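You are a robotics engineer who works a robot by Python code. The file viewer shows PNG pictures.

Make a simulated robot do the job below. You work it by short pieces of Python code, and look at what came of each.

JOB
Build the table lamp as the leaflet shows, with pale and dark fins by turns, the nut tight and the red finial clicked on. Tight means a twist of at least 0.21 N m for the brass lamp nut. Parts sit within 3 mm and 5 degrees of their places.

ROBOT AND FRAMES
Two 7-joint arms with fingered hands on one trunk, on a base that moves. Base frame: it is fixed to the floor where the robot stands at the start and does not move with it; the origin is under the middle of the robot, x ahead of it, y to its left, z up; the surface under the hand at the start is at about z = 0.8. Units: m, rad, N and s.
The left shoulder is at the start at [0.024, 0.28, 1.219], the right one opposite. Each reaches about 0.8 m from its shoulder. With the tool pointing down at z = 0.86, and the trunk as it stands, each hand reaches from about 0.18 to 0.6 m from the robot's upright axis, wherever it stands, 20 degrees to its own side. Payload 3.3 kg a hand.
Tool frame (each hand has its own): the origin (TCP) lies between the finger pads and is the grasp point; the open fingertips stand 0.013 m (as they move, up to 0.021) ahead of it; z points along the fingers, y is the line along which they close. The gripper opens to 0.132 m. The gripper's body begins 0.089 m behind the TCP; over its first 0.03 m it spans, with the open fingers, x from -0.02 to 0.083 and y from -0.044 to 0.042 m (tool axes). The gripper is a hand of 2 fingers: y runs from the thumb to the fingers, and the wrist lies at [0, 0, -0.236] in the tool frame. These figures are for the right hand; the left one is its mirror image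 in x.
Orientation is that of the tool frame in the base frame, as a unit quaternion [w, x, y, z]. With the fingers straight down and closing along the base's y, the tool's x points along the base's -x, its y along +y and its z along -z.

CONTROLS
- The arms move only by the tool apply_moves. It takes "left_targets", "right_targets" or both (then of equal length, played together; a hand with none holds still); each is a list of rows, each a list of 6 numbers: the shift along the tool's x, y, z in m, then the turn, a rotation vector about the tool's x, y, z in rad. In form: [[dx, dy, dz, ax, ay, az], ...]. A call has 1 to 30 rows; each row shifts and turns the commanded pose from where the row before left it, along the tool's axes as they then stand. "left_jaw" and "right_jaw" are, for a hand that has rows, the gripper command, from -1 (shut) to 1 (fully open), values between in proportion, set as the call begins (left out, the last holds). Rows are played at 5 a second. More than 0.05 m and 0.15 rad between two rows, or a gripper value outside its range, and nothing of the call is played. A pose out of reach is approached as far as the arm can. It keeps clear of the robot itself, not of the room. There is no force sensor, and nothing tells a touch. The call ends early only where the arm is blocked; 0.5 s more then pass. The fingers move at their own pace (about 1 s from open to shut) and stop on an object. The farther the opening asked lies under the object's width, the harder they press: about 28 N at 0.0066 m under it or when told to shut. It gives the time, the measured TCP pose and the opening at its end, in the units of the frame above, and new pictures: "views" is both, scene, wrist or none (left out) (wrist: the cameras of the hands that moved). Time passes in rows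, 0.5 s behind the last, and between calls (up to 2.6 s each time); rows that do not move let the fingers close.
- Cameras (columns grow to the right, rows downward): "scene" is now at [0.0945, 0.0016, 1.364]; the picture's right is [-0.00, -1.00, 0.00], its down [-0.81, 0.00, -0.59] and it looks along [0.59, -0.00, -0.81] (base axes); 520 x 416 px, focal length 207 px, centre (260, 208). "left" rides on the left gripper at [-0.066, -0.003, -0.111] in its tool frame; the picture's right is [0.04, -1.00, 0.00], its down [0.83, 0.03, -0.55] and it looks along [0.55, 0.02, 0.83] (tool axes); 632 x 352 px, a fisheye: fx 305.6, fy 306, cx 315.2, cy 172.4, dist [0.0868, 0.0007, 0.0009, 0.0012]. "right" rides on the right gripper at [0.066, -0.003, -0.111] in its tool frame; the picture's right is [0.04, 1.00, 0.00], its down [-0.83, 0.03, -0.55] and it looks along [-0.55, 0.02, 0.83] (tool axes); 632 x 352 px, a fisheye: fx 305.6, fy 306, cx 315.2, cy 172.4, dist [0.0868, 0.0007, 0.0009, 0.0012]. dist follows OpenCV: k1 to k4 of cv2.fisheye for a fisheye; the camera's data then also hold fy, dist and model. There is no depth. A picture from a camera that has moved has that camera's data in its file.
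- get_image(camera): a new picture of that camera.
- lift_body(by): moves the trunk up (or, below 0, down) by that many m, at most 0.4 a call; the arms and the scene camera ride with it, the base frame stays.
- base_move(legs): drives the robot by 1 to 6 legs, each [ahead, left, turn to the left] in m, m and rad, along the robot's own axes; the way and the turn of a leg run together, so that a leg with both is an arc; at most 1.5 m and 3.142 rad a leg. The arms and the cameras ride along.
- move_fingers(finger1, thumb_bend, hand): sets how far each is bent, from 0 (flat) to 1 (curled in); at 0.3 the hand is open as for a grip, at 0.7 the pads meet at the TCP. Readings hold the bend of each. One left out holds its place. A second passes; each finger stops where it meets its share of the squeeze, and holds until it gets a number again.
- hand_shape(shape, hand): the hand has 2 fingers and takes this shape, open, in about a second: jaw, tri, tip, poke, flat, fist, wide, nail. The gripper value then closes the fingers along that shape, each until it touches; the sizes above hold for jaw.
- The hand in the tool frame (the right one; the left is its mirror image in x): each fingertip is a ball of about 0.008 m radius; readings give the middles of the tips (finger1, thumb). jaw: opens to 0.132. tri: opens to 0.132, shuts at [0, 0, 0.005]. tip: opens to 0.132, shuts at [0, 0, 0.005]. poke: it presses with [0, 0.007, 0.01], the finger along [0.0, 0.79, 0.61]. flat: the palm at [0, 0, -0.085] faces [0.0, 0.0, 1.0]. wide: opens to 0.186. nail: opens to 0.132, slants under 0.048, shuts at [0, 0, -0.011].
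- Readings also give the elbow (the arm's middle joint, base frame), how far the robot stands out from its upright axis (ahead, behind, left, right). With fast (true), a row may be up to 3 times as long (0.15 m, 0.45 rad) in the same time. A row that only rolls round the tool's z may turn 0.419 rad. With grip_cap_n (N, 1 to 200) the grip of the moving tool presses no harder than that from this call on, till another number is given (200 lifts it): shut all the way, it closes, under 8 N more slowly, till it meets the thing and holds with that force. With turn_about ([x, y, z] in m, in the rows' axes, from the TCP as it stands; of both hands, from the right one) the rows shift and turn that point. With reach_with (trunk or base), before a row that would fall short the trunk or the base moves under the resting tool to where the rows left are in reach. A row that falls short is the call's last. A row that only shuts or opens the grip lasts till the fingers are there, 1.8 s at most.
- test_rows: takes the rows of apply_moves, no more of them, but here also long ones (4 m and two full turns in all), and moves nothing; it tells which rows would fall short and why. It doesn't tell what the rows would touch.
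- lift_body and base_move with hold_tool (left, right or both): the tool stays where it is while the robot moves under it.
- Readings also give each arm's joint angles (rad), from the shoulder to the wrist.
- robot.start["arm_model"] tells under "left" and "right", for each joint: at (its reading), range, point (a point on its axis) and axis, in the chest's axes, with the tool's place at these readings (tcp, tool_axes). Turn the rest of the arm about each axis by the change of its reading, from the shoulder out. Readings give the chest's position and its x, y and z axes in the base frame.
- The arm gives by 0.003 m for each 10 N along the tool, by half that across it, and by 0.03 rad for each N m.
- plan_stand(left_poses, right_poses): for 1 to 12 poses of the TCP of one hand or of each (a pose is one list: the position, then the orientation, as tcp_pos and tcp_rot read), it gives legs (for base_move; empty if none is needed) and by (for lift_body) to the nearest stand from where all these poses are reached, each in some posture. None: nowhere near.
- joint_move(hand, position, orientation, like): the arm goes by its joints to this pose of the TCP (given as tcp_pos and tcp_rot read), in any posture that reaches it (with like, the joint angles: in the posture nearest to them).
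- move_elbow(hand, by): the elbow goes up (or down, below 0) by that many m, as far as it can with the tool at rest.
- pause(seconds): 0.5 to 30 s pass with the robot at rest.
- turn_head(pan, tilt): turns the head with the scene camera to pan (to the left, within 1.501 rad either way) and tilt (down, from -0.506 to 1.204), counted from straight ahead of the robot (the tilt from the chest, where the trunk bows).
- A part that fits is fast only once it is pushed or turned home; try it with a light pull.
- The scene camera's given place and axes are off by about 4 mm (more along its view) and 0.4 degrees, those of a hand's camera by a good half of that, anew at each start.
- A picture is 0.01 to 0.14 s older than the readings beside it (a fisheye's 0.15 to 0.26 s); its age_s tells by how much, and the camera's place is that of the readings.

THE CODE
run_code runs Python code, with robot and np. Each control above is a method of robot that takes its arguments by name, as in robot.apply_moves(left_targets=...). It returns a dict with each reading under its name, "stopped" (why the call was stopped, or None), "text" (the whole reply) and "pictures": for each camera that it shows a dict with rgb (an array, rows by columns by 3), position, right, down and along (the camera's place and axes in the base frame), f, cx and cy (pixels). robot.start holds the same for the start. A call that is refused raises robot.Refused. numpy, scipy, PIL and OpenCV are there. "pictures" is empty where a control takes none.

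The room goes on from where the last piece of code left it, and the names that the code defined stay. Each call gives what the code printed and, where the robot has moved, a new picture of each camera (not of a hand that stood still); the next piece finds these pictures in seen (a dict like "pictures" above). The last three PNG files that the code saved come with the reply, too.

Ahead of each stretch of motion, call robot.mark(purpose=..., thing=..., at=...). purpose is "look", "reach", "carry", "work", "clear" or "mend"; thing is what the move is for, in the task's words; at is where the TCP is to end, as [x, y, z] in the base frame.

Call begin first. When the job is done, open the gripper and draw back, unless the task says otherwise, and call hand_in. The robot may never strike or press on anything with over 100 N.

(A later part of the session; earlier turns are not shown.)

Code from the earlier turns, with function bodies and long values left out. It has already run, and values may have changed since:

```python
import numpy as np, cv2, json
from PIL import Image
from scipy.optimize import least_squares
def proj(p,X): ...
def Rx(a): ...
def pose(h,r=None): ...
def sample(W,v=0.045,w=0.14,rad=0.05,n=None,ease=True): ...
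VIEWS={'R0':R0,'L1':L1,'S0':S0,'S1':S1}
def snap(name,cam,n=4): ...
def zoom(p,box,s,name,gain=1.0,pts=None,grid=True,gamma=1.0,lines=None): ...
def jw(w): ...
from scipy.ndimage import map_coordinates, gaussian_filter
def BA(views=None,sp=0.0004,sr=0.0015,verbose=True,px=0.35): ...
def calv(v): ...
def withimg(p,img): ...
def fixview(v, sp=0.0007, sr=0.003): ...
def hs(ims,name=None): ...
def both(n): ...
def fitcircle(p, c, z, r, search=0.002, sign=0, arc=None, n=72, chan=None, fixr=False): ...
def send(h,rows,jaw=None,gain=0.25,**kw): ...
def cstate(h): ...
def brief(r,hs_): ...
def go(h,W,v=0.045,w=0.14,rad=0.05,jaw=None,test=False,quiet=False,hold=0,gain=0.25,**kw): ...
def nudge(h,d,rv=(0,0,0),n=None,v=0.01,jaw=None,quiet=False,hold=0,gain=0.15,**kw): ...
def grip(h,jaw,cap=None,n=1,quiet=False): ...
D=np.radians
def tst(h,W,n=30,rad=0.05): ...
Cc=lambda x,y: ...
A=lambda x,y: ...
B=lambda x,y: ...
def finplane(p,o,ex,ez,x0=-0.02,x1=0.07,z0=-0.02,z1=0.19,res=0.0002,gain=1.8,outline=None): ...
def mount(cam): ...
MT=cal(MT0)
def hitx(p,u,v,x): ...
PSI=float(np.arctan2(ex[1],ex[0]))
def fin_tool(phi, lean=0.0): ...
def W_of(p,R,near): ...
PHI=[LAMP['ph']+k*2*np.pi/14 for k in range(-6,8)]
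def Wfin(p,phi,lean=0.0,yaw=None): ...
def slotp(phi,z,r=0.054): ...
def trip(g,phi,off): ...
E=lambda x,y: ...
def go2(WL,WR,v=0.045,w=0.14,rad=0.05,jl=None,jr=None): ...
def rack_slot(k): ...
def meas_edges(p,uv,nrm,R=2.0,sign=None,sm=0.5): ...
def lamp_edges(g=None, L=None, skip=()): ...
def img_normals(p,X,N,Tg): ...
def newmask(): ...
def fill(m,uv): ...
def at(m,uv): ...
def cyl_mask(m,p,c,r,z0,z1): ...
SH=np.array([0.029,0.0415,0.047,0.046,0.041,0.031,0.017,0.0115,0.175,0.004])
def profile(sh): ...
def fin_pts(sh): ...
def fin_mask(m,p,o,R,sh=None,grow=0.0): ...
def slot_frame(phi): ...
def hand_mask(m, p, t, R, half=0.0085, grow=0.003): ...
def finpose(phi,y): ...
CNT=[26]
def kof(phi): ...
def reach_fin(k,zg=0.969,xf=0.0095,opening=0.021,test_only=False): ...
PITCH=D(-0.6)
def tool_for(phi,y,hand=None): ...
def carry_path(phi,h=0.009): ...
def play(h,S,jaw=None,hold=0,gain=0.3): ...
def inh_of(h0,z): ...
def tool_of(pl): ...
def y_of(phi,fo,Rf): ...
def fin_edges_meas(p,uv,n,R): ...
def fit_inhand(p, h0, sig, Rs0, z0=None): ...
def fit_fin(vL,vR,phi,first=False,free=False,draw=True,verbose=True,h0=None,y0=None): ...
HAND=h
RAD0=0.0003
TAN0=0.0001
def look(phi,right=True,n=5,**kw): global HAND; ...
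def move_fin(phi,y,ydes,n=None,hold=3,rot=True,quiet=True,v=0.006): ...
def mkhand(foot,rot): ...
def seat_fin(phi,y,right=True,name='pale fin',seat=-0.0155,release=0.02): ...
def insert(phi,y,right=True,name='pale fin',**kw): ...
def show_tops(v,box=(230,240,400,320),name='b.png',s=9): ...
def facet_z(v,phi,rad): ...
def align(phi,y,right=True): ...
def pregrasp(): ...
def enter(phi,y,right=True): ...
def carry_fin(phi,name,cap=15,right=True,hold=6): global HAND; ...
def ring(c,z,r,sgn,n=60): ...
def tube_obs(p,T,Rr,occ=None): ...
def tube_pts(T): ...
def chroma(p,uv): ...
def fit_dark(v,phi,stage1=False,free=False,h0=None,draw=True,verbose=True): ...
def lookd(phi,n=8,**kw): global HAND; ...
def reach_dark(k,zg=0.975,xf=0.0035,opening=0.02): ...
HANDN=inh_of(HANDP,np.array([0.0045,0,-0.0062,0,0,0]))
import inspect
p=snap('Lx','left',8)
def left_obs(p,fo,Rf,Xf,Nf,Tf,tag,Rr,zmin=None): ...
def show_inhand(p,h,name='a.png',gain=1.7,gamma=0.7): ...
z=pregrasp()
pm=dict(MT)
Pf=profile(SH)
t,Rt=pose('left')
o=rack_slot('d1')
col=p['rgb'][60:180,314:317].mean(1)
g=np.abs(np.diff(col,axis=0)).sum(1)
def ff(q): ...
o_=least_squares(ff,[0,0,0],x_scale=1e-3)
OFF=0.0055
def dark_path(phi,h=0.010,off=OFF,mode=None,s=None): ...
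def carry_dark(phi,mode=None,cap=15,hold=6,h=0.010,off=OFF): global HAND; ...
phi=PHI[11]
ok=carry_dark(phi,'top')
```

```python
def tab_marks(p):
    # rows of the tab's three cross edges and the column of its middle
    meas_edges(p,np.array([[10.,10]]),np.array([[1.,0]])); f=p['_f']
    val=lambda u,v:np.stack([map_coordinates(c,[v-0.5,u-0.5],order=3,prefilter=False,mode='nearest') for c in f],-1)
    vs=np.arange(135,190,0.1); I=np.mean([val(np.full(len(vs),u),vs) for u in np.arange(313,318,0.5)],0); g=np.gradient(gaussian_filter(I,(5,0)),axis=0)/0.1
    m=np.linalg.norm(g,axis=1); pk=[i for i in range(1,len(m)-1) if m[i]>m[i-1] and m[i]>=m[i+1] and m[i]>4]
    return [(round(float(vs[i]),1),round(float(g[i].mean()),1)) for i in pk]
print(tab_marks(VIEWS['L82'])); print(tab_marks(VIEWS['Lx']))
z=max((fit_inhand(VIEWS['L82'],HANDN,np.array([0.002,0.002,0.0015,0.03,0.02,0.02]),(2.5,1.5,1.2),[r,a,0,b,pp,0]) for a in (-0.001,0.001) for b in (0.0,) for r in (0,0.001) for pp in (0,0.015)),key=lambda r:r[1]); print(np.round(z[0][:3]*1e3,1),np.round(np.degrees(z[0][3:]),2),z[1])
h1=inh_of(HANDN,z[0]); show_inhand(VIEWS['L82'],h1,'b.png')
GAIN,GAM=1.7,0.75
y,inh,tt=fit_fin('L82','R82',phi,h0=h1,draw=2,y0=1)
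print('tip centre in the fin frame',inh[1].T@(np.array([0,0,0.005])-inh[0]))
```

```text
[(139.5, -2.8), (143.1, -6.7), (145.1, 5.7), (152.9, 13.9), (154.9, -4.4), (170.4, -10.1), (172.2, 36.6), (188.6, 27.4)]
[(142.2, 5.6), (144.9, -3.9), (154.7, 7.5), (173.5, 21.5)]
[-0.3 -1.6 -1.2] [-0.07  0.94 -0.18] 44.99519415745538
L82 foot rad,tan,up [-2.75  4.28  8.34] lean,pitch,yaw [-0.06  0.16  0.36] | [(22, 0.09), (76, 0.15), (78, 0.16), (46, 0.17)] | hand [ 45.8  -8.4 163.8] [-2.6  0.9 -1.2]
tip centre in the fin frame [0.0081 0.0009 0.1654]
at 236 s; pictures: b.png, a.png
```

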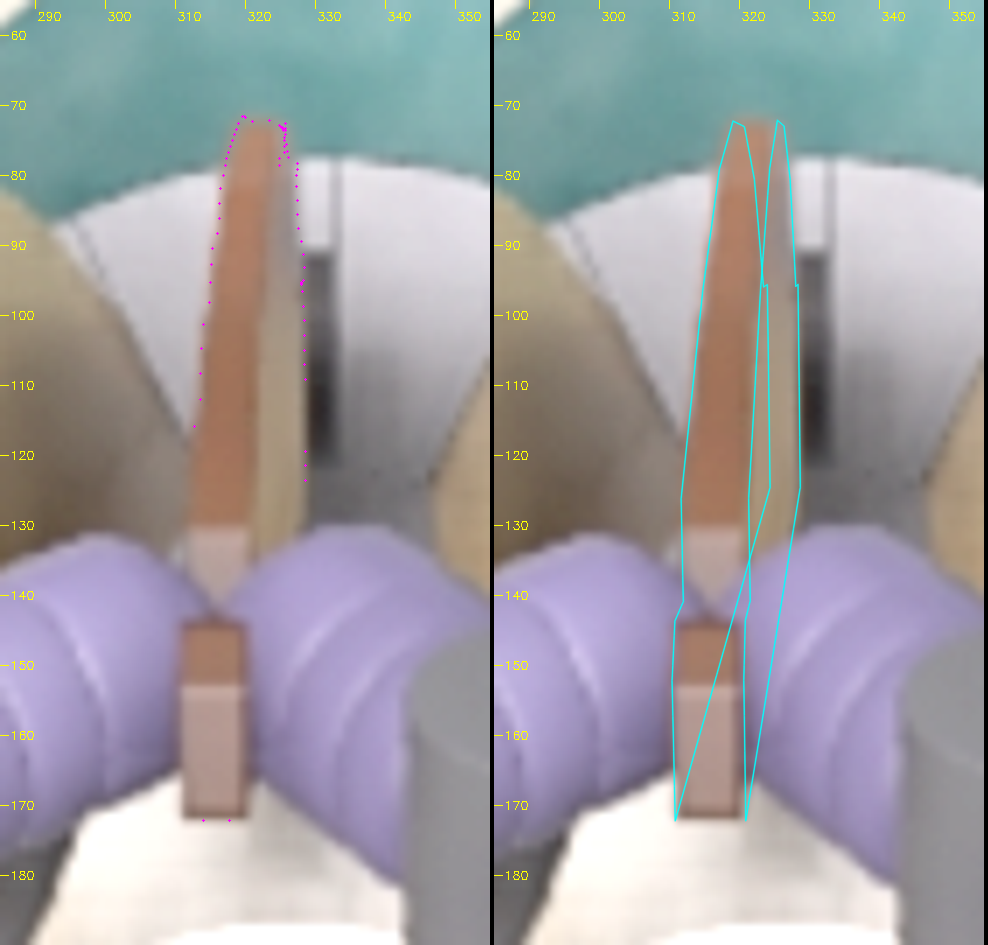

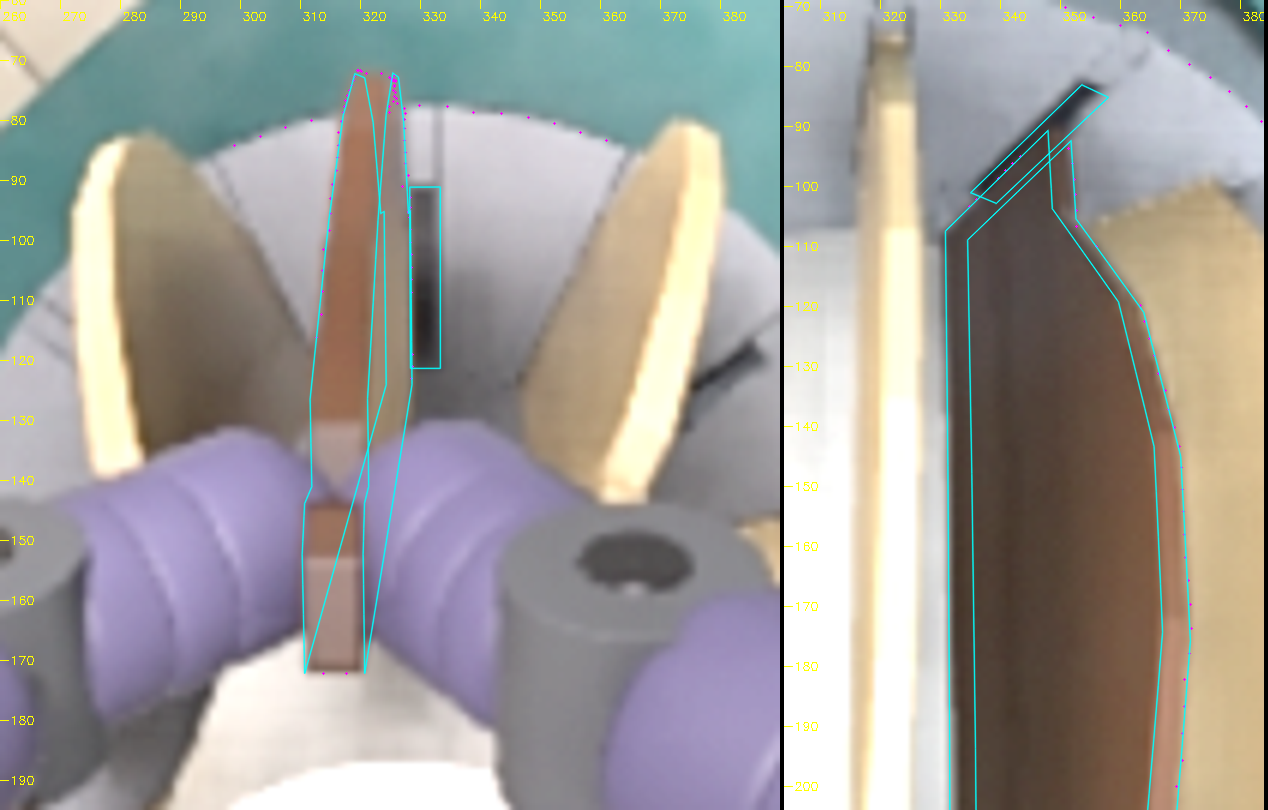

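```python
HANDN=inh; HAND=inh
def tab_start(p,h0):
    # radial shift and pitch that put the tab's corner and the belly's end where they are seen
    pm=dict(MT); pm['rgb']=p['rgb']; mk_=[m for m in tab_marks(p) if 163<m[0]<183]; vc=max(mk_,key=lambda m:abs(m[1]))[0]
    Pf=profile(SH); V=lambda q:proj(pm,(lambda hh:hh[0]+np.c_[Pf[:,0],np.zeros(len(Pf)),Pf[:,1]]@hh[1].T)(inh_of(h0,np.array([q[0],0,0,0,0,0]))))[:,1]
    return least_squares(lambda q:[V(q)[12]-vc],[0.0],x_scale=1e-3).x[0]
src=inspect.getsource(fit_dark)
src=src.replace("starts=[[0,a,0,b,0,0] for a in (-0.002,0,0.002) for b in (-0.02,0,0.02)] if stage1 else","r0_=tab_start(P_,h0) if stage1 else 0\n    starts=[[r0_,0,0,b,pp,0] for pp in (-0.02,0,0.02) for b in (-0.015,0,0.015)] if stage1 else")
src=src.replace("(3.5,2.5,1.5,1.2) if len(starts)>1","(2.5,2,1.5,1.2) if len(starts)>1").replace("np.array([0.002,0.002,0.0015,0.03,0.02,0.02]) if stage1","np.array([0.002,0.001,0.0005,0.03,0.02,0.02]) if stage1")
def define(src,name):
    import linecache; fn='<def %s %d>'%(name,len(linecache.cache)); linecache.cache[fn]=(len(src),None,src.splitlines(True),fn); exec(compile(src,fn,'exec'),globals())
define(src,'fit_dark')
y1,inh1,_=fit_dark('L82',phi,stage1=True,h0=HANDN)
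move_fin(phi,y,[RAD0,TAN0,0.0038,0,0,0],rot=False,v=0.004)
y1=lookd(phi); snap('R%d'%CNT[0],'right',5); Image.open('a.png').save('b.png')
y,inh,tt=fit_fin('L%d'%CNT[0],'R%d'%CNT[0],phi,h0=HANDN,draw=2)
```

```text
junction offsets [1.77, 0.31] tube [ 0.5   0.11 -0.25] slot pts 14
L82 foot rad,tan,up [-2.79  4.16  8.68] lean,pitch,yaw [-0.02  0.34  0.28] | [(43, 0.14), (21, 0.14), (90, 0.07), (75, 0.15)] | hand [ 45.9  -8.4 163.8] [-2.6  1.  -1.1]
L83 foot rad,tan,up [0.2  0.38 3.96] lean,pitch,yaw [0.09 0.48 0.38] | [(29, 0.11), (20, 0.3), (102, 0.08), (82, 0.19)] | hand [ 46.2  -8.  163.7] [-2.4  1.1 -1. ]
L83 foot rad,tan,up [0.13 0.41 3.2 ] lean,pitch,yaw [0.04 0.5  0.53] | [(22, 0.1), (78, 0.17), (77, 0.16), (56, 0.16)] | hand [ 46.4  -8.1 163.8] [-2.4  1.1 -0.7]
at 237 s; pictures: scene, left, b.png, a.png
```

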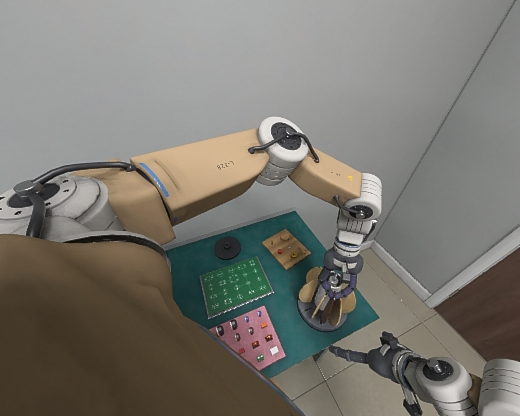

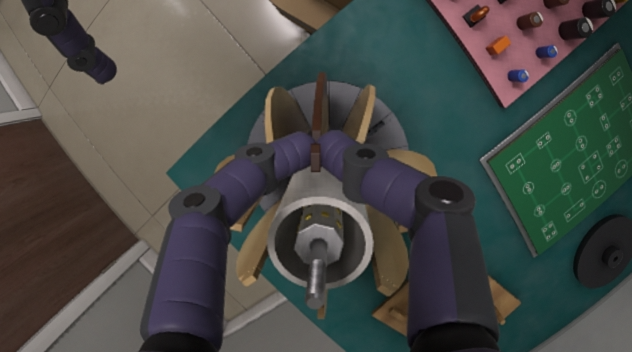

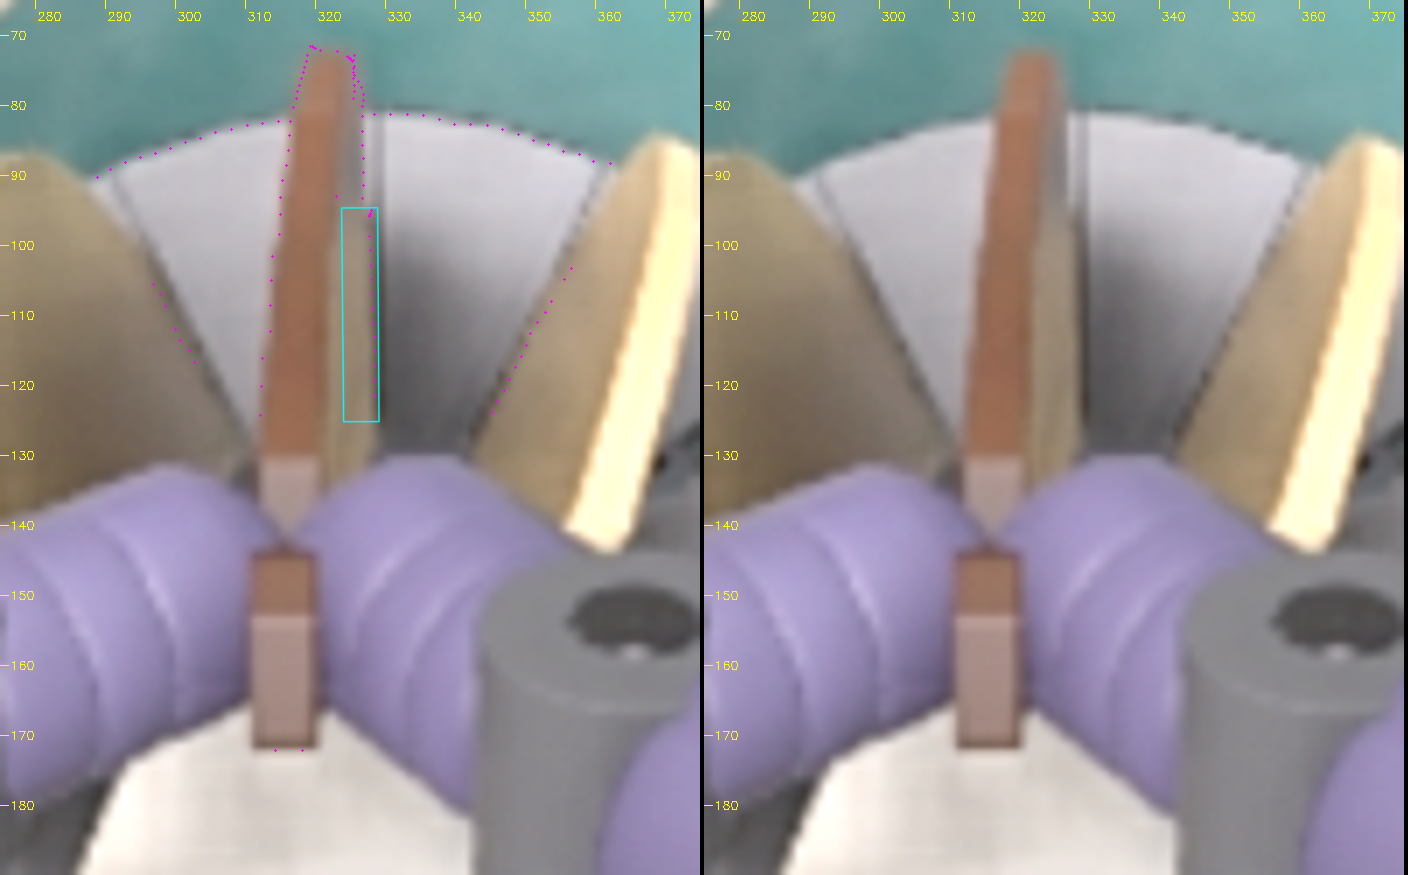

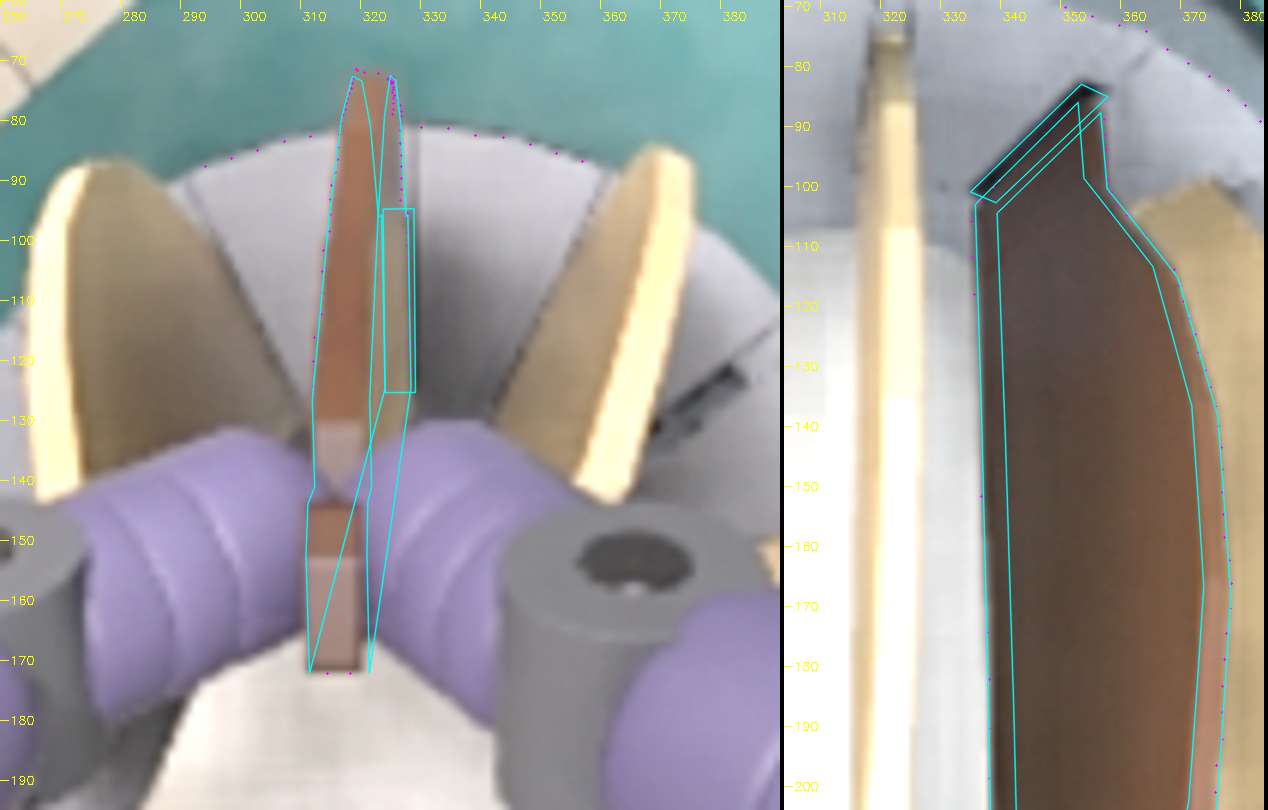

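```python
z0=pose('left')[0][2]
move_fin(phi,y,[RAD0,TAN0,-0.004,0,0,0],rot=False,v=0.003)
y1=lookd(phi); pr=snap('R%d'%CNT[0],'right',5)
y,inh,tt=fit_fin('L%d'%CNT[0],'R%d'%CNT[0],phi,h0=HANDN,draw=2); print(z0-pose('left')[0][2])
zoom(pr,(280,230,420,340),7,'b.png',1.3,gamma=0.8)
```

```text
L84 foot rad,tan,up [ 0.64  0.88 -3.75] lean,pitch,yaw [ 0.75  0.15 -0.17] | [(29, 0.21), (20, 0.3), (106, 0.08), (68, 0.13)] | hand [ 45.1  -6.2 164. ] [-1.8  0.7 -1.5]
L84 foot rad,tan,up [ 0.74  0.83 -4.59] lean,pitch,yaw [ 0.7  -0.09  0.57] | [(21, 0.11), (67, 0.14), (77, 0.16), (55, 0.19)] | hand [ 45.2  -6.4 164.1] [-1.8  0.7 -1.1]
0.007600000000000051
at 239 s; pictures: scene, left, a.png, b.png
```

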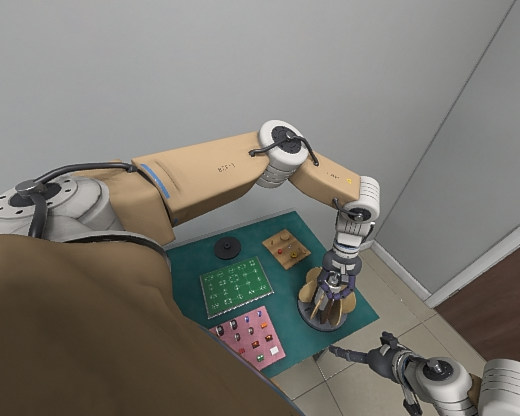

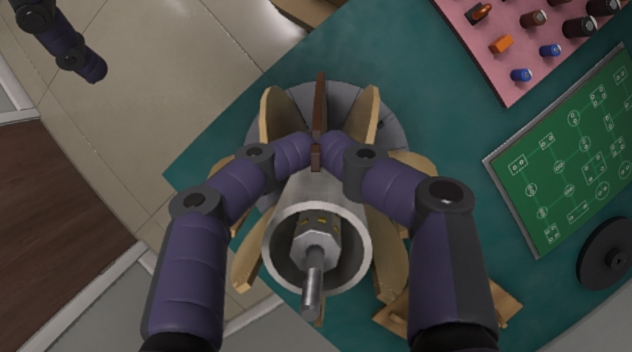

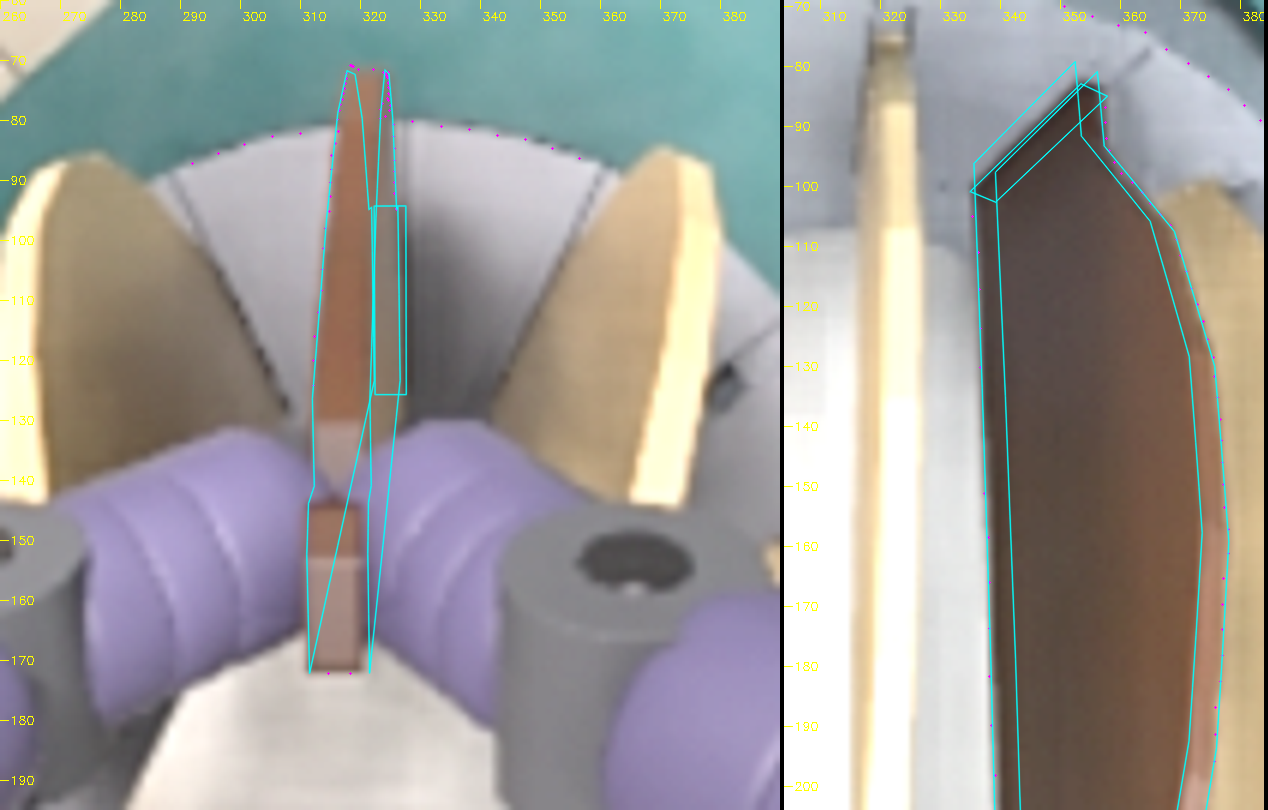

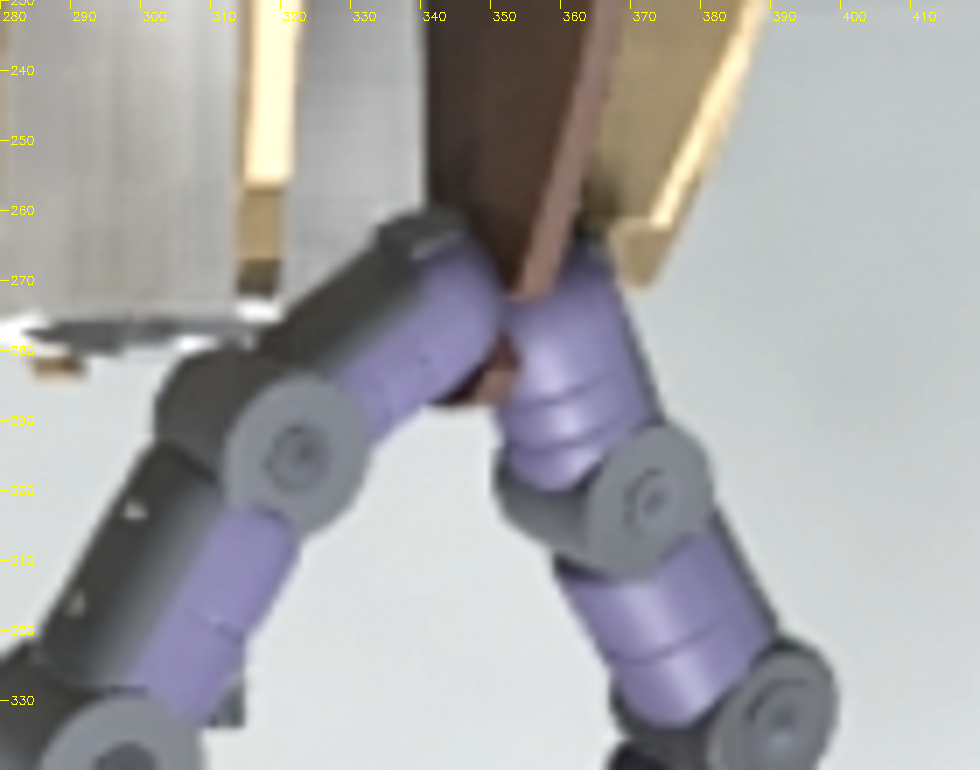

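```python
robot.mark(purpose="clear", thing="dark fin", at=[float(x) for x in np.r_[pose('left')[0][:2],1.075]])
grip('left',jw(0.0062),n=2)
y1=lookd(phi,free=True); pr=snap('R%d'%CNT[0],'right',5)
zoom(pr,(240,40,440,352),4,'b.png',1.3,gamma=0.8)
```

```text
left t 240.0 state [ 0.3089 -0.1223  0.9921 -0.7287  0.1751  0.262 ] err [ 1.   1.3 -0.  -0.6 -1.   2.3] w 0.0063 q [1.531, 0.134, -2.107, 1.136, -0.983, 0.483, 1.658] stop None
L85 foot rad,tan,up [-3.14 -1.8   4.94] lean,pitch,yaw [-0.06  2.5   1.5 ] | [(28, 0.12), (21, 0.42), (105, 0.09), (64, 0.23)] | hand [ 46.9  -9.  154.6] [-2.5  3.1  0.1]
at 240 s; pictures: scene, left, a.png, b.png
```

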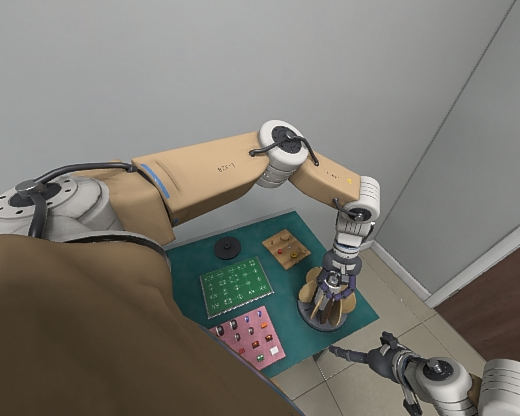

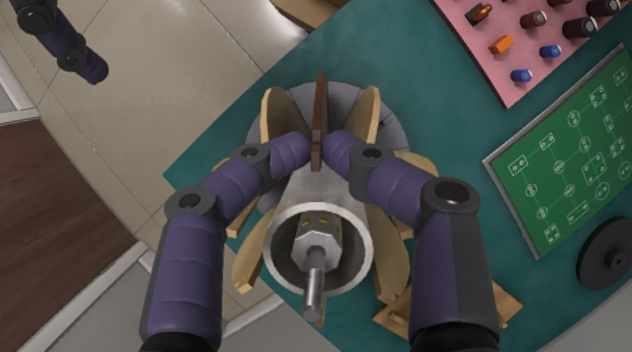

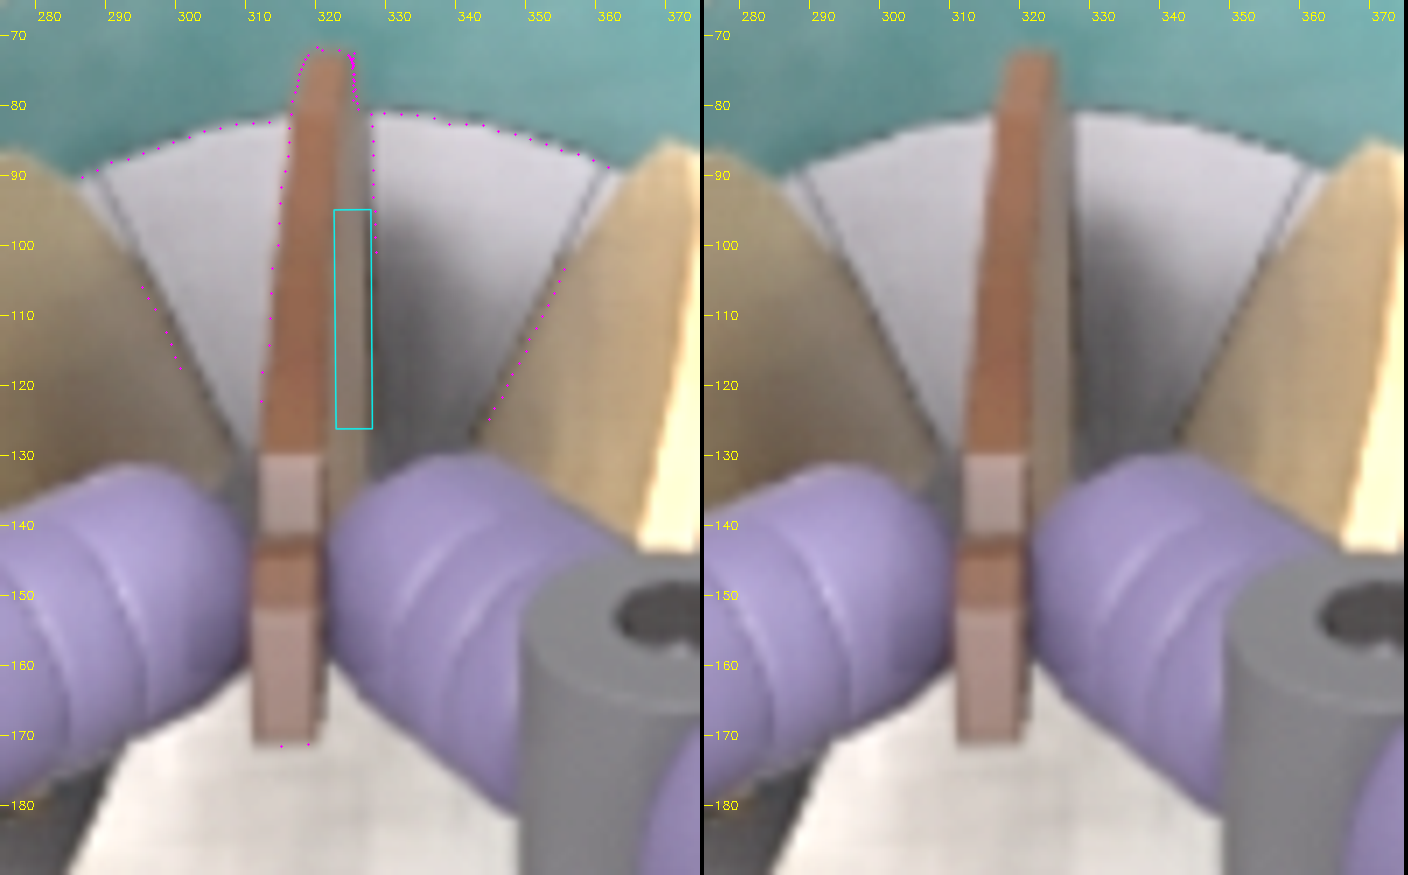

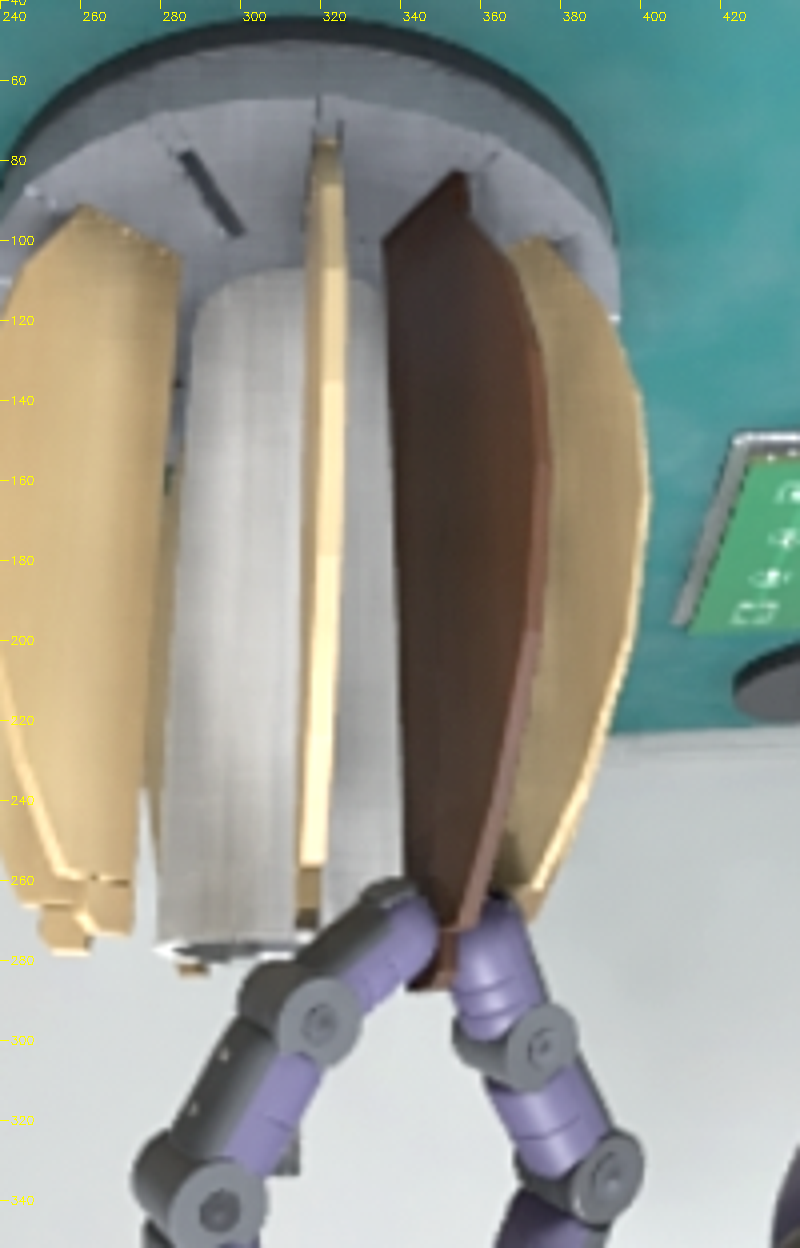

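```python
CNT[0]+=1; snap('L%d'%CNT[0],'left',8); pr=snap('R%d'%CNT[0],'right',8)
y,inh,tt=fit_fin('L%d'%CNT[0],'R%d'%CNT[0],phi,h0=HANDN,draw=2,free=True)
hs([zoom(VIEWS['R84'],(325,235,395,305),9,None,1.4,gamma=0.8),zoom(pr,(325,235,395,305),9,None,1.4,gamma=0.8)],'b.png')
hs([zoom(VIEWS['R84'],(315,65,385,125),9,None,1.8,gamma=0.7),zoom(pr,(315,65,385,125),9,None,1.8,gamma=0.7)],'c.png')
```

```text
L86 foot rad,tan,up [ 0.44  0.21 -4.02] lean,pitch,yaw [0.08 0.47 0.99] | [(17, 0.15), (65, 0.33), (78, 0.18), (62, 0.24)] | hand [ 46.1  -8.4 163.7] [-2.6  1.1 -1.2]
at 240 s; pictures: a.png, b.png, c.png
```

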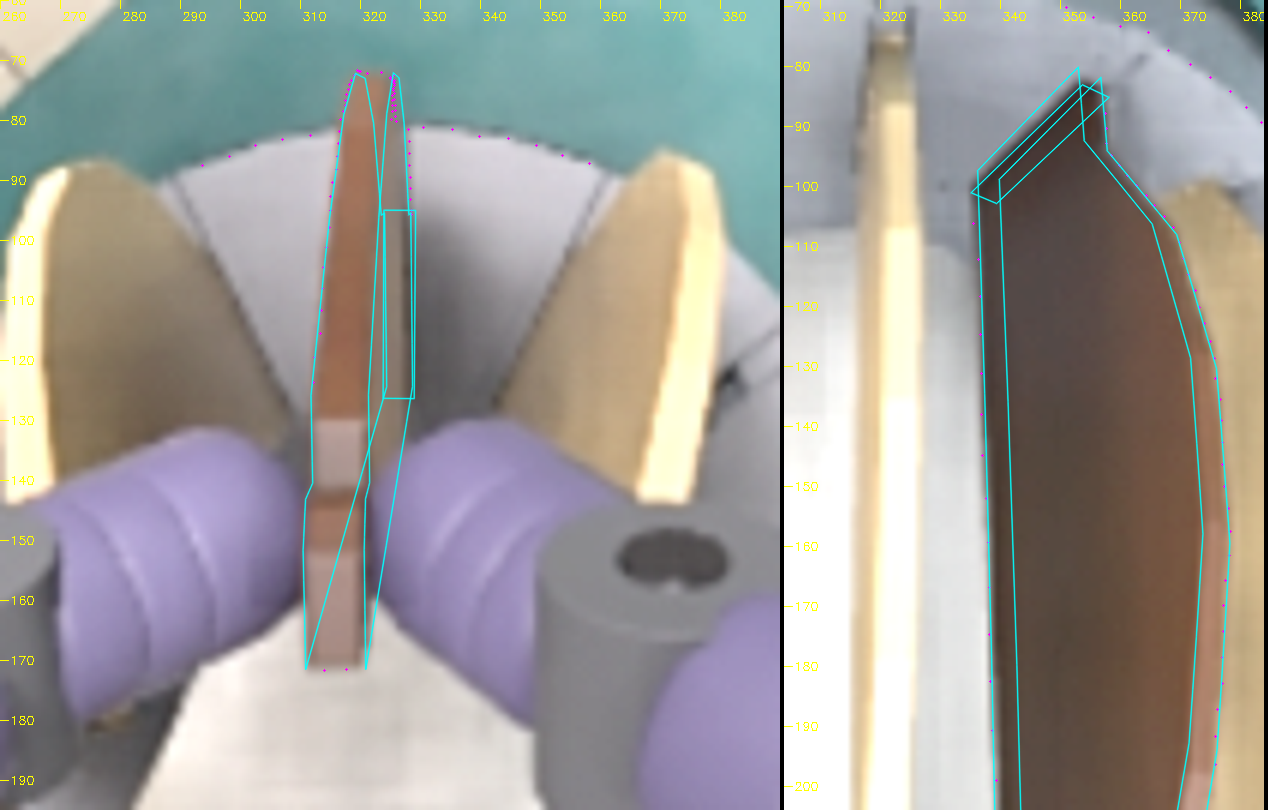

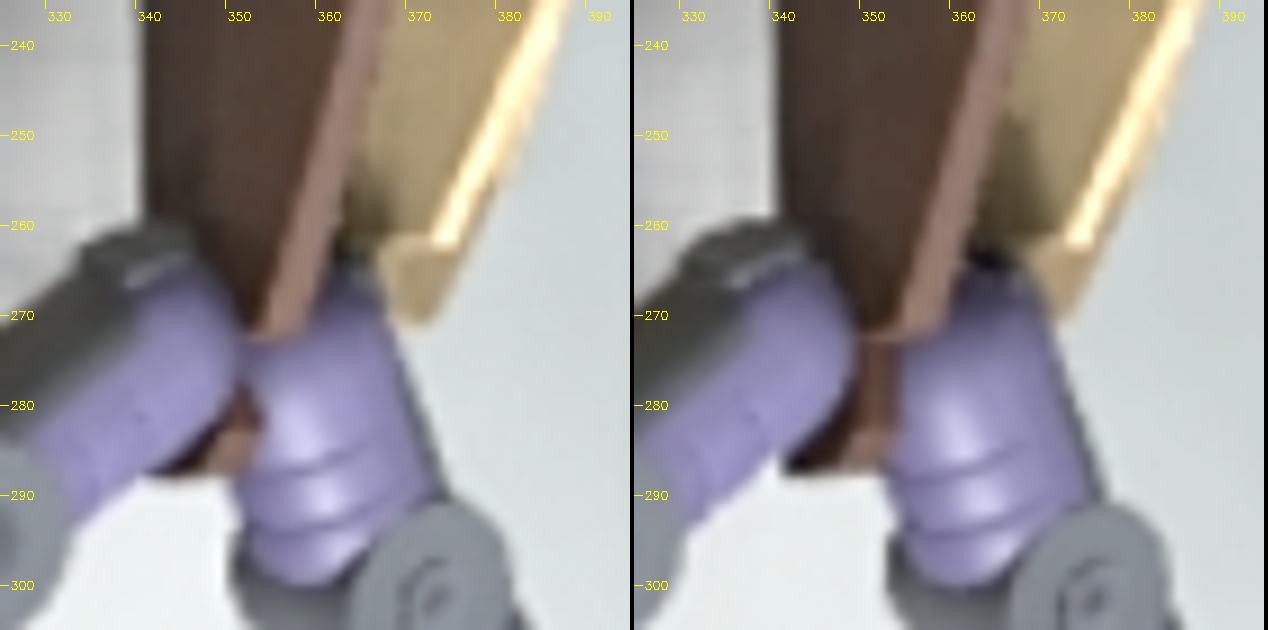

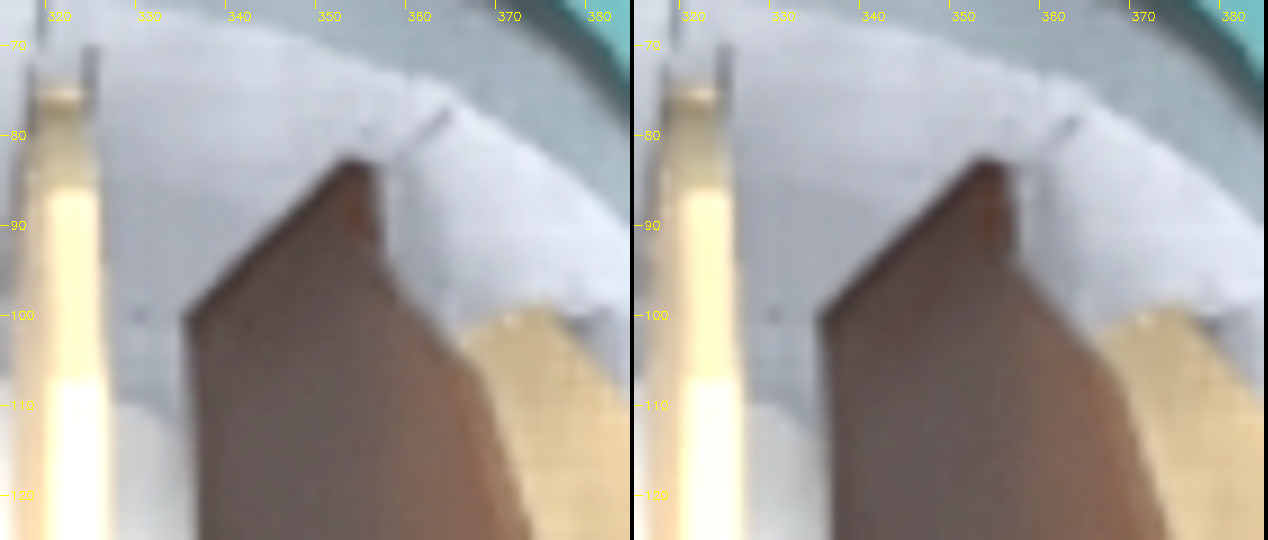

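```python
robot.mark(purpose="work", thing="dark fin", at=[float(x) for x in pose('left')[0]+[0,0,0.004]])
er=np.array([np.cos(phi),np.sin(phi),0])
nudge('left',np.array([0,0,0.0175])-er*0.0032,v=0.007,gain=0)
grip('left',-1,15)
pr=snap('Ra','right',5); pl=snap('La','left',5)
nudge('left',[0,0,-0.008],v=0.003,hold=2,gain=0)
pr2=snap('Rb','right',5); pl2=snap('Lb','left',5)
hs([zoom(q,(315,235,395,325),7,None,1.4,gamma=0.8) for q in (pr,pr2)],'b.png')
hs([zoom(q,(275,65,375,190),6,None,1.7,gamma=0.75) for q in (pl,pl2)],'a.png')
```

```text
left t 240.9 state [ 0.3122 -0.1262  1.0113 -0.7287  0.1707  0.2616] err [ 2.  -0.4  1.7 -5.  -1.4  2.8] w 0.0063 q [1.569, 0.152, -2.089, 1.164, -1.012, 0.496, 1.66] stop None
left t 241.6 state [ 0.3119 -0.1259  1.011  -0.7287  0.1733  0.2627] err [ 1.7 -0.1  1.4 -2.5 -0.3  2.6] w 0.0023 q [1.569, 0.15, -2.091, 1.162, -1.012, 0.497, 1.66] stop None
left t 242.9 state [ 0.3123 -0.1266  1.0021 -0.7287  0.1733  0.2627] err [ 2.1 -0.8  0.5 -2.5 -0.3  2.6] w 0.0019 q [1.55, 0.138, -2.1, 1.134, -1.002, 0.497, 1.649] stop None
at 243 s; pictures: scene, left, b.png, a.png
```

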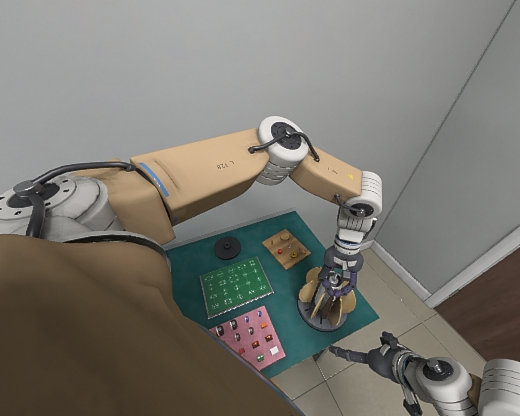

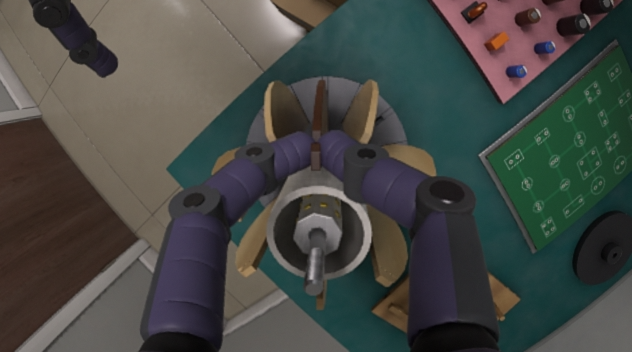

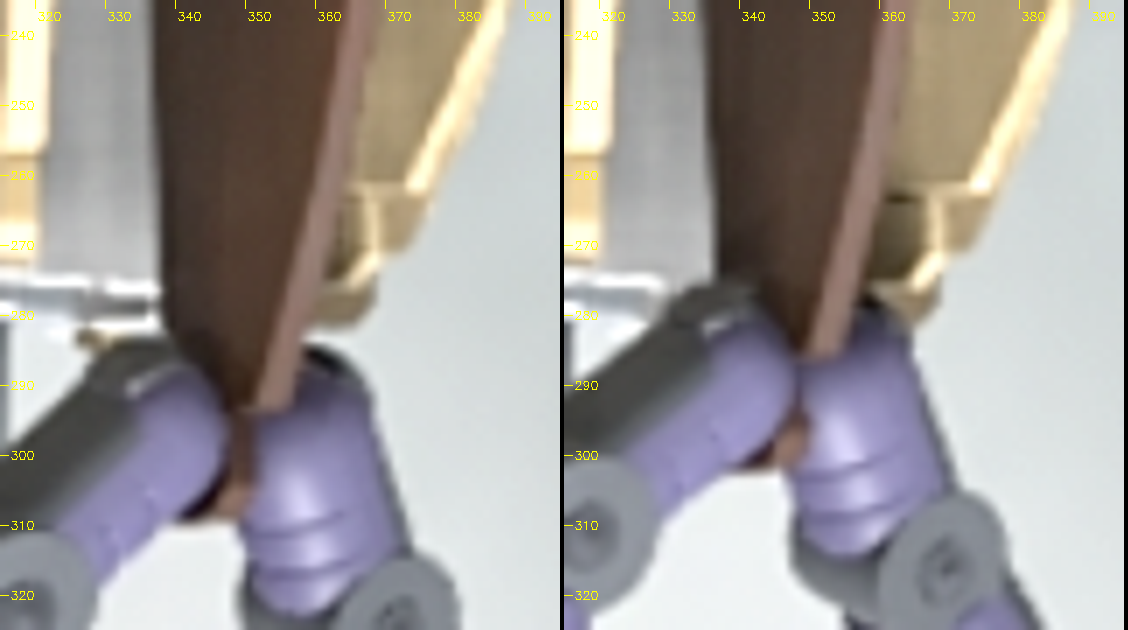

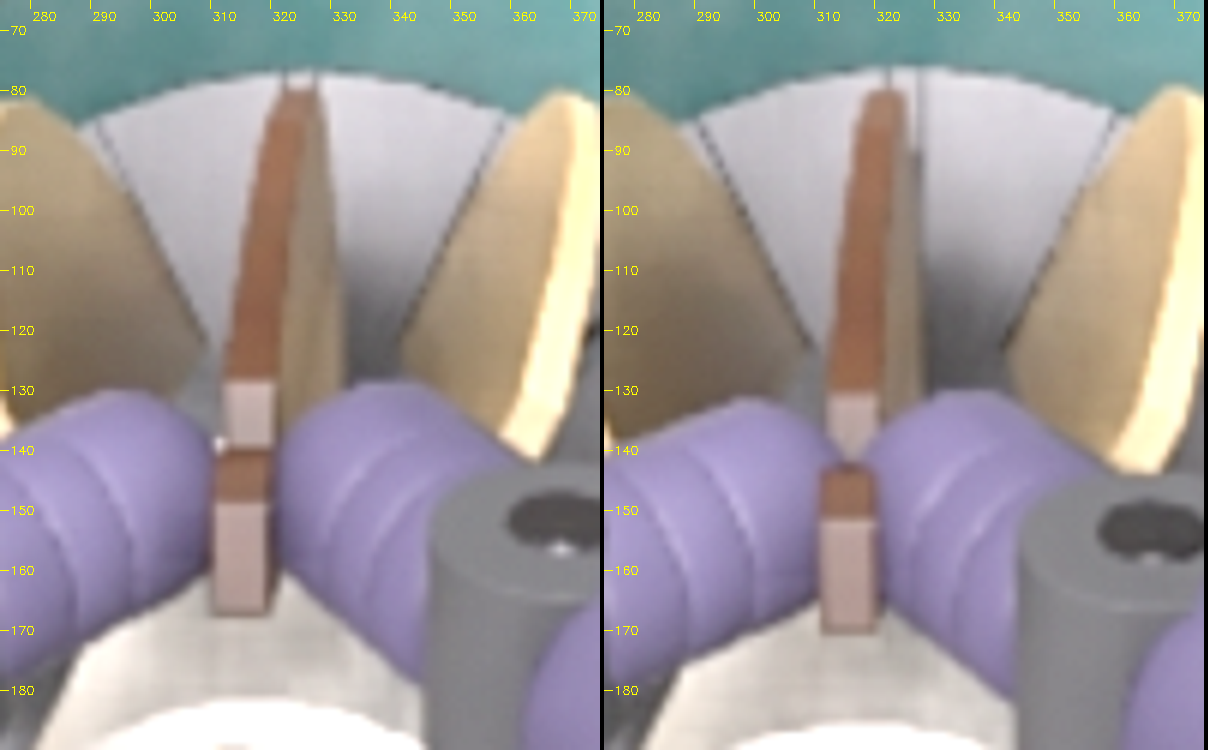

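```python
r0_=tab_start(pl2,HANDN)
z=max((fit_inhand(pl2,HANDN,np.array([0.002,0.001,0.002,0.03,0.08,0.02]),(2.5,1.5,1.2),[r0_,0,0,b,pp,0]) for b in (-0.01,0.01) for pp in (0.03,0.045,0.06,0.075)),key=lambda r:r[1]); print(np.round(z[0][:3]*1e3,1),np.round(np.degrees(z[0][3:]),2),z[1])
h1=inh_of(HANDN,z[0]); y,inh,tt=fit_fin('Lb','Rb',phi,h0=h1,draw=2,y0=1); HAND=inh
print('tip centre in the fin frame',inh[1].T@(np.array([0,0,0.005])-inh[0]))
zoom(pr2,(240,40,440,352),4,'b.png',1.3,gamma=0.8)
```

```text
[-0.9 -0.  -2.2] [0.45 3.51 0.12] 36.58327335770401
Lb foot rad,tan,up [-14.56   0.66   5.49] lean,pitch,yaw [0.35 3.78 0.3 ] | [(24, 0.16), (66, 0.17), (78, 0.15), (52, 0.19)] | hand [ 56.5  -7.  162.6] [-2.   4.4 -1. ]
tip centre in the fin frame [0.0085 0.001  0.1675]
at 243 s; pictures: a.png, b.png
```

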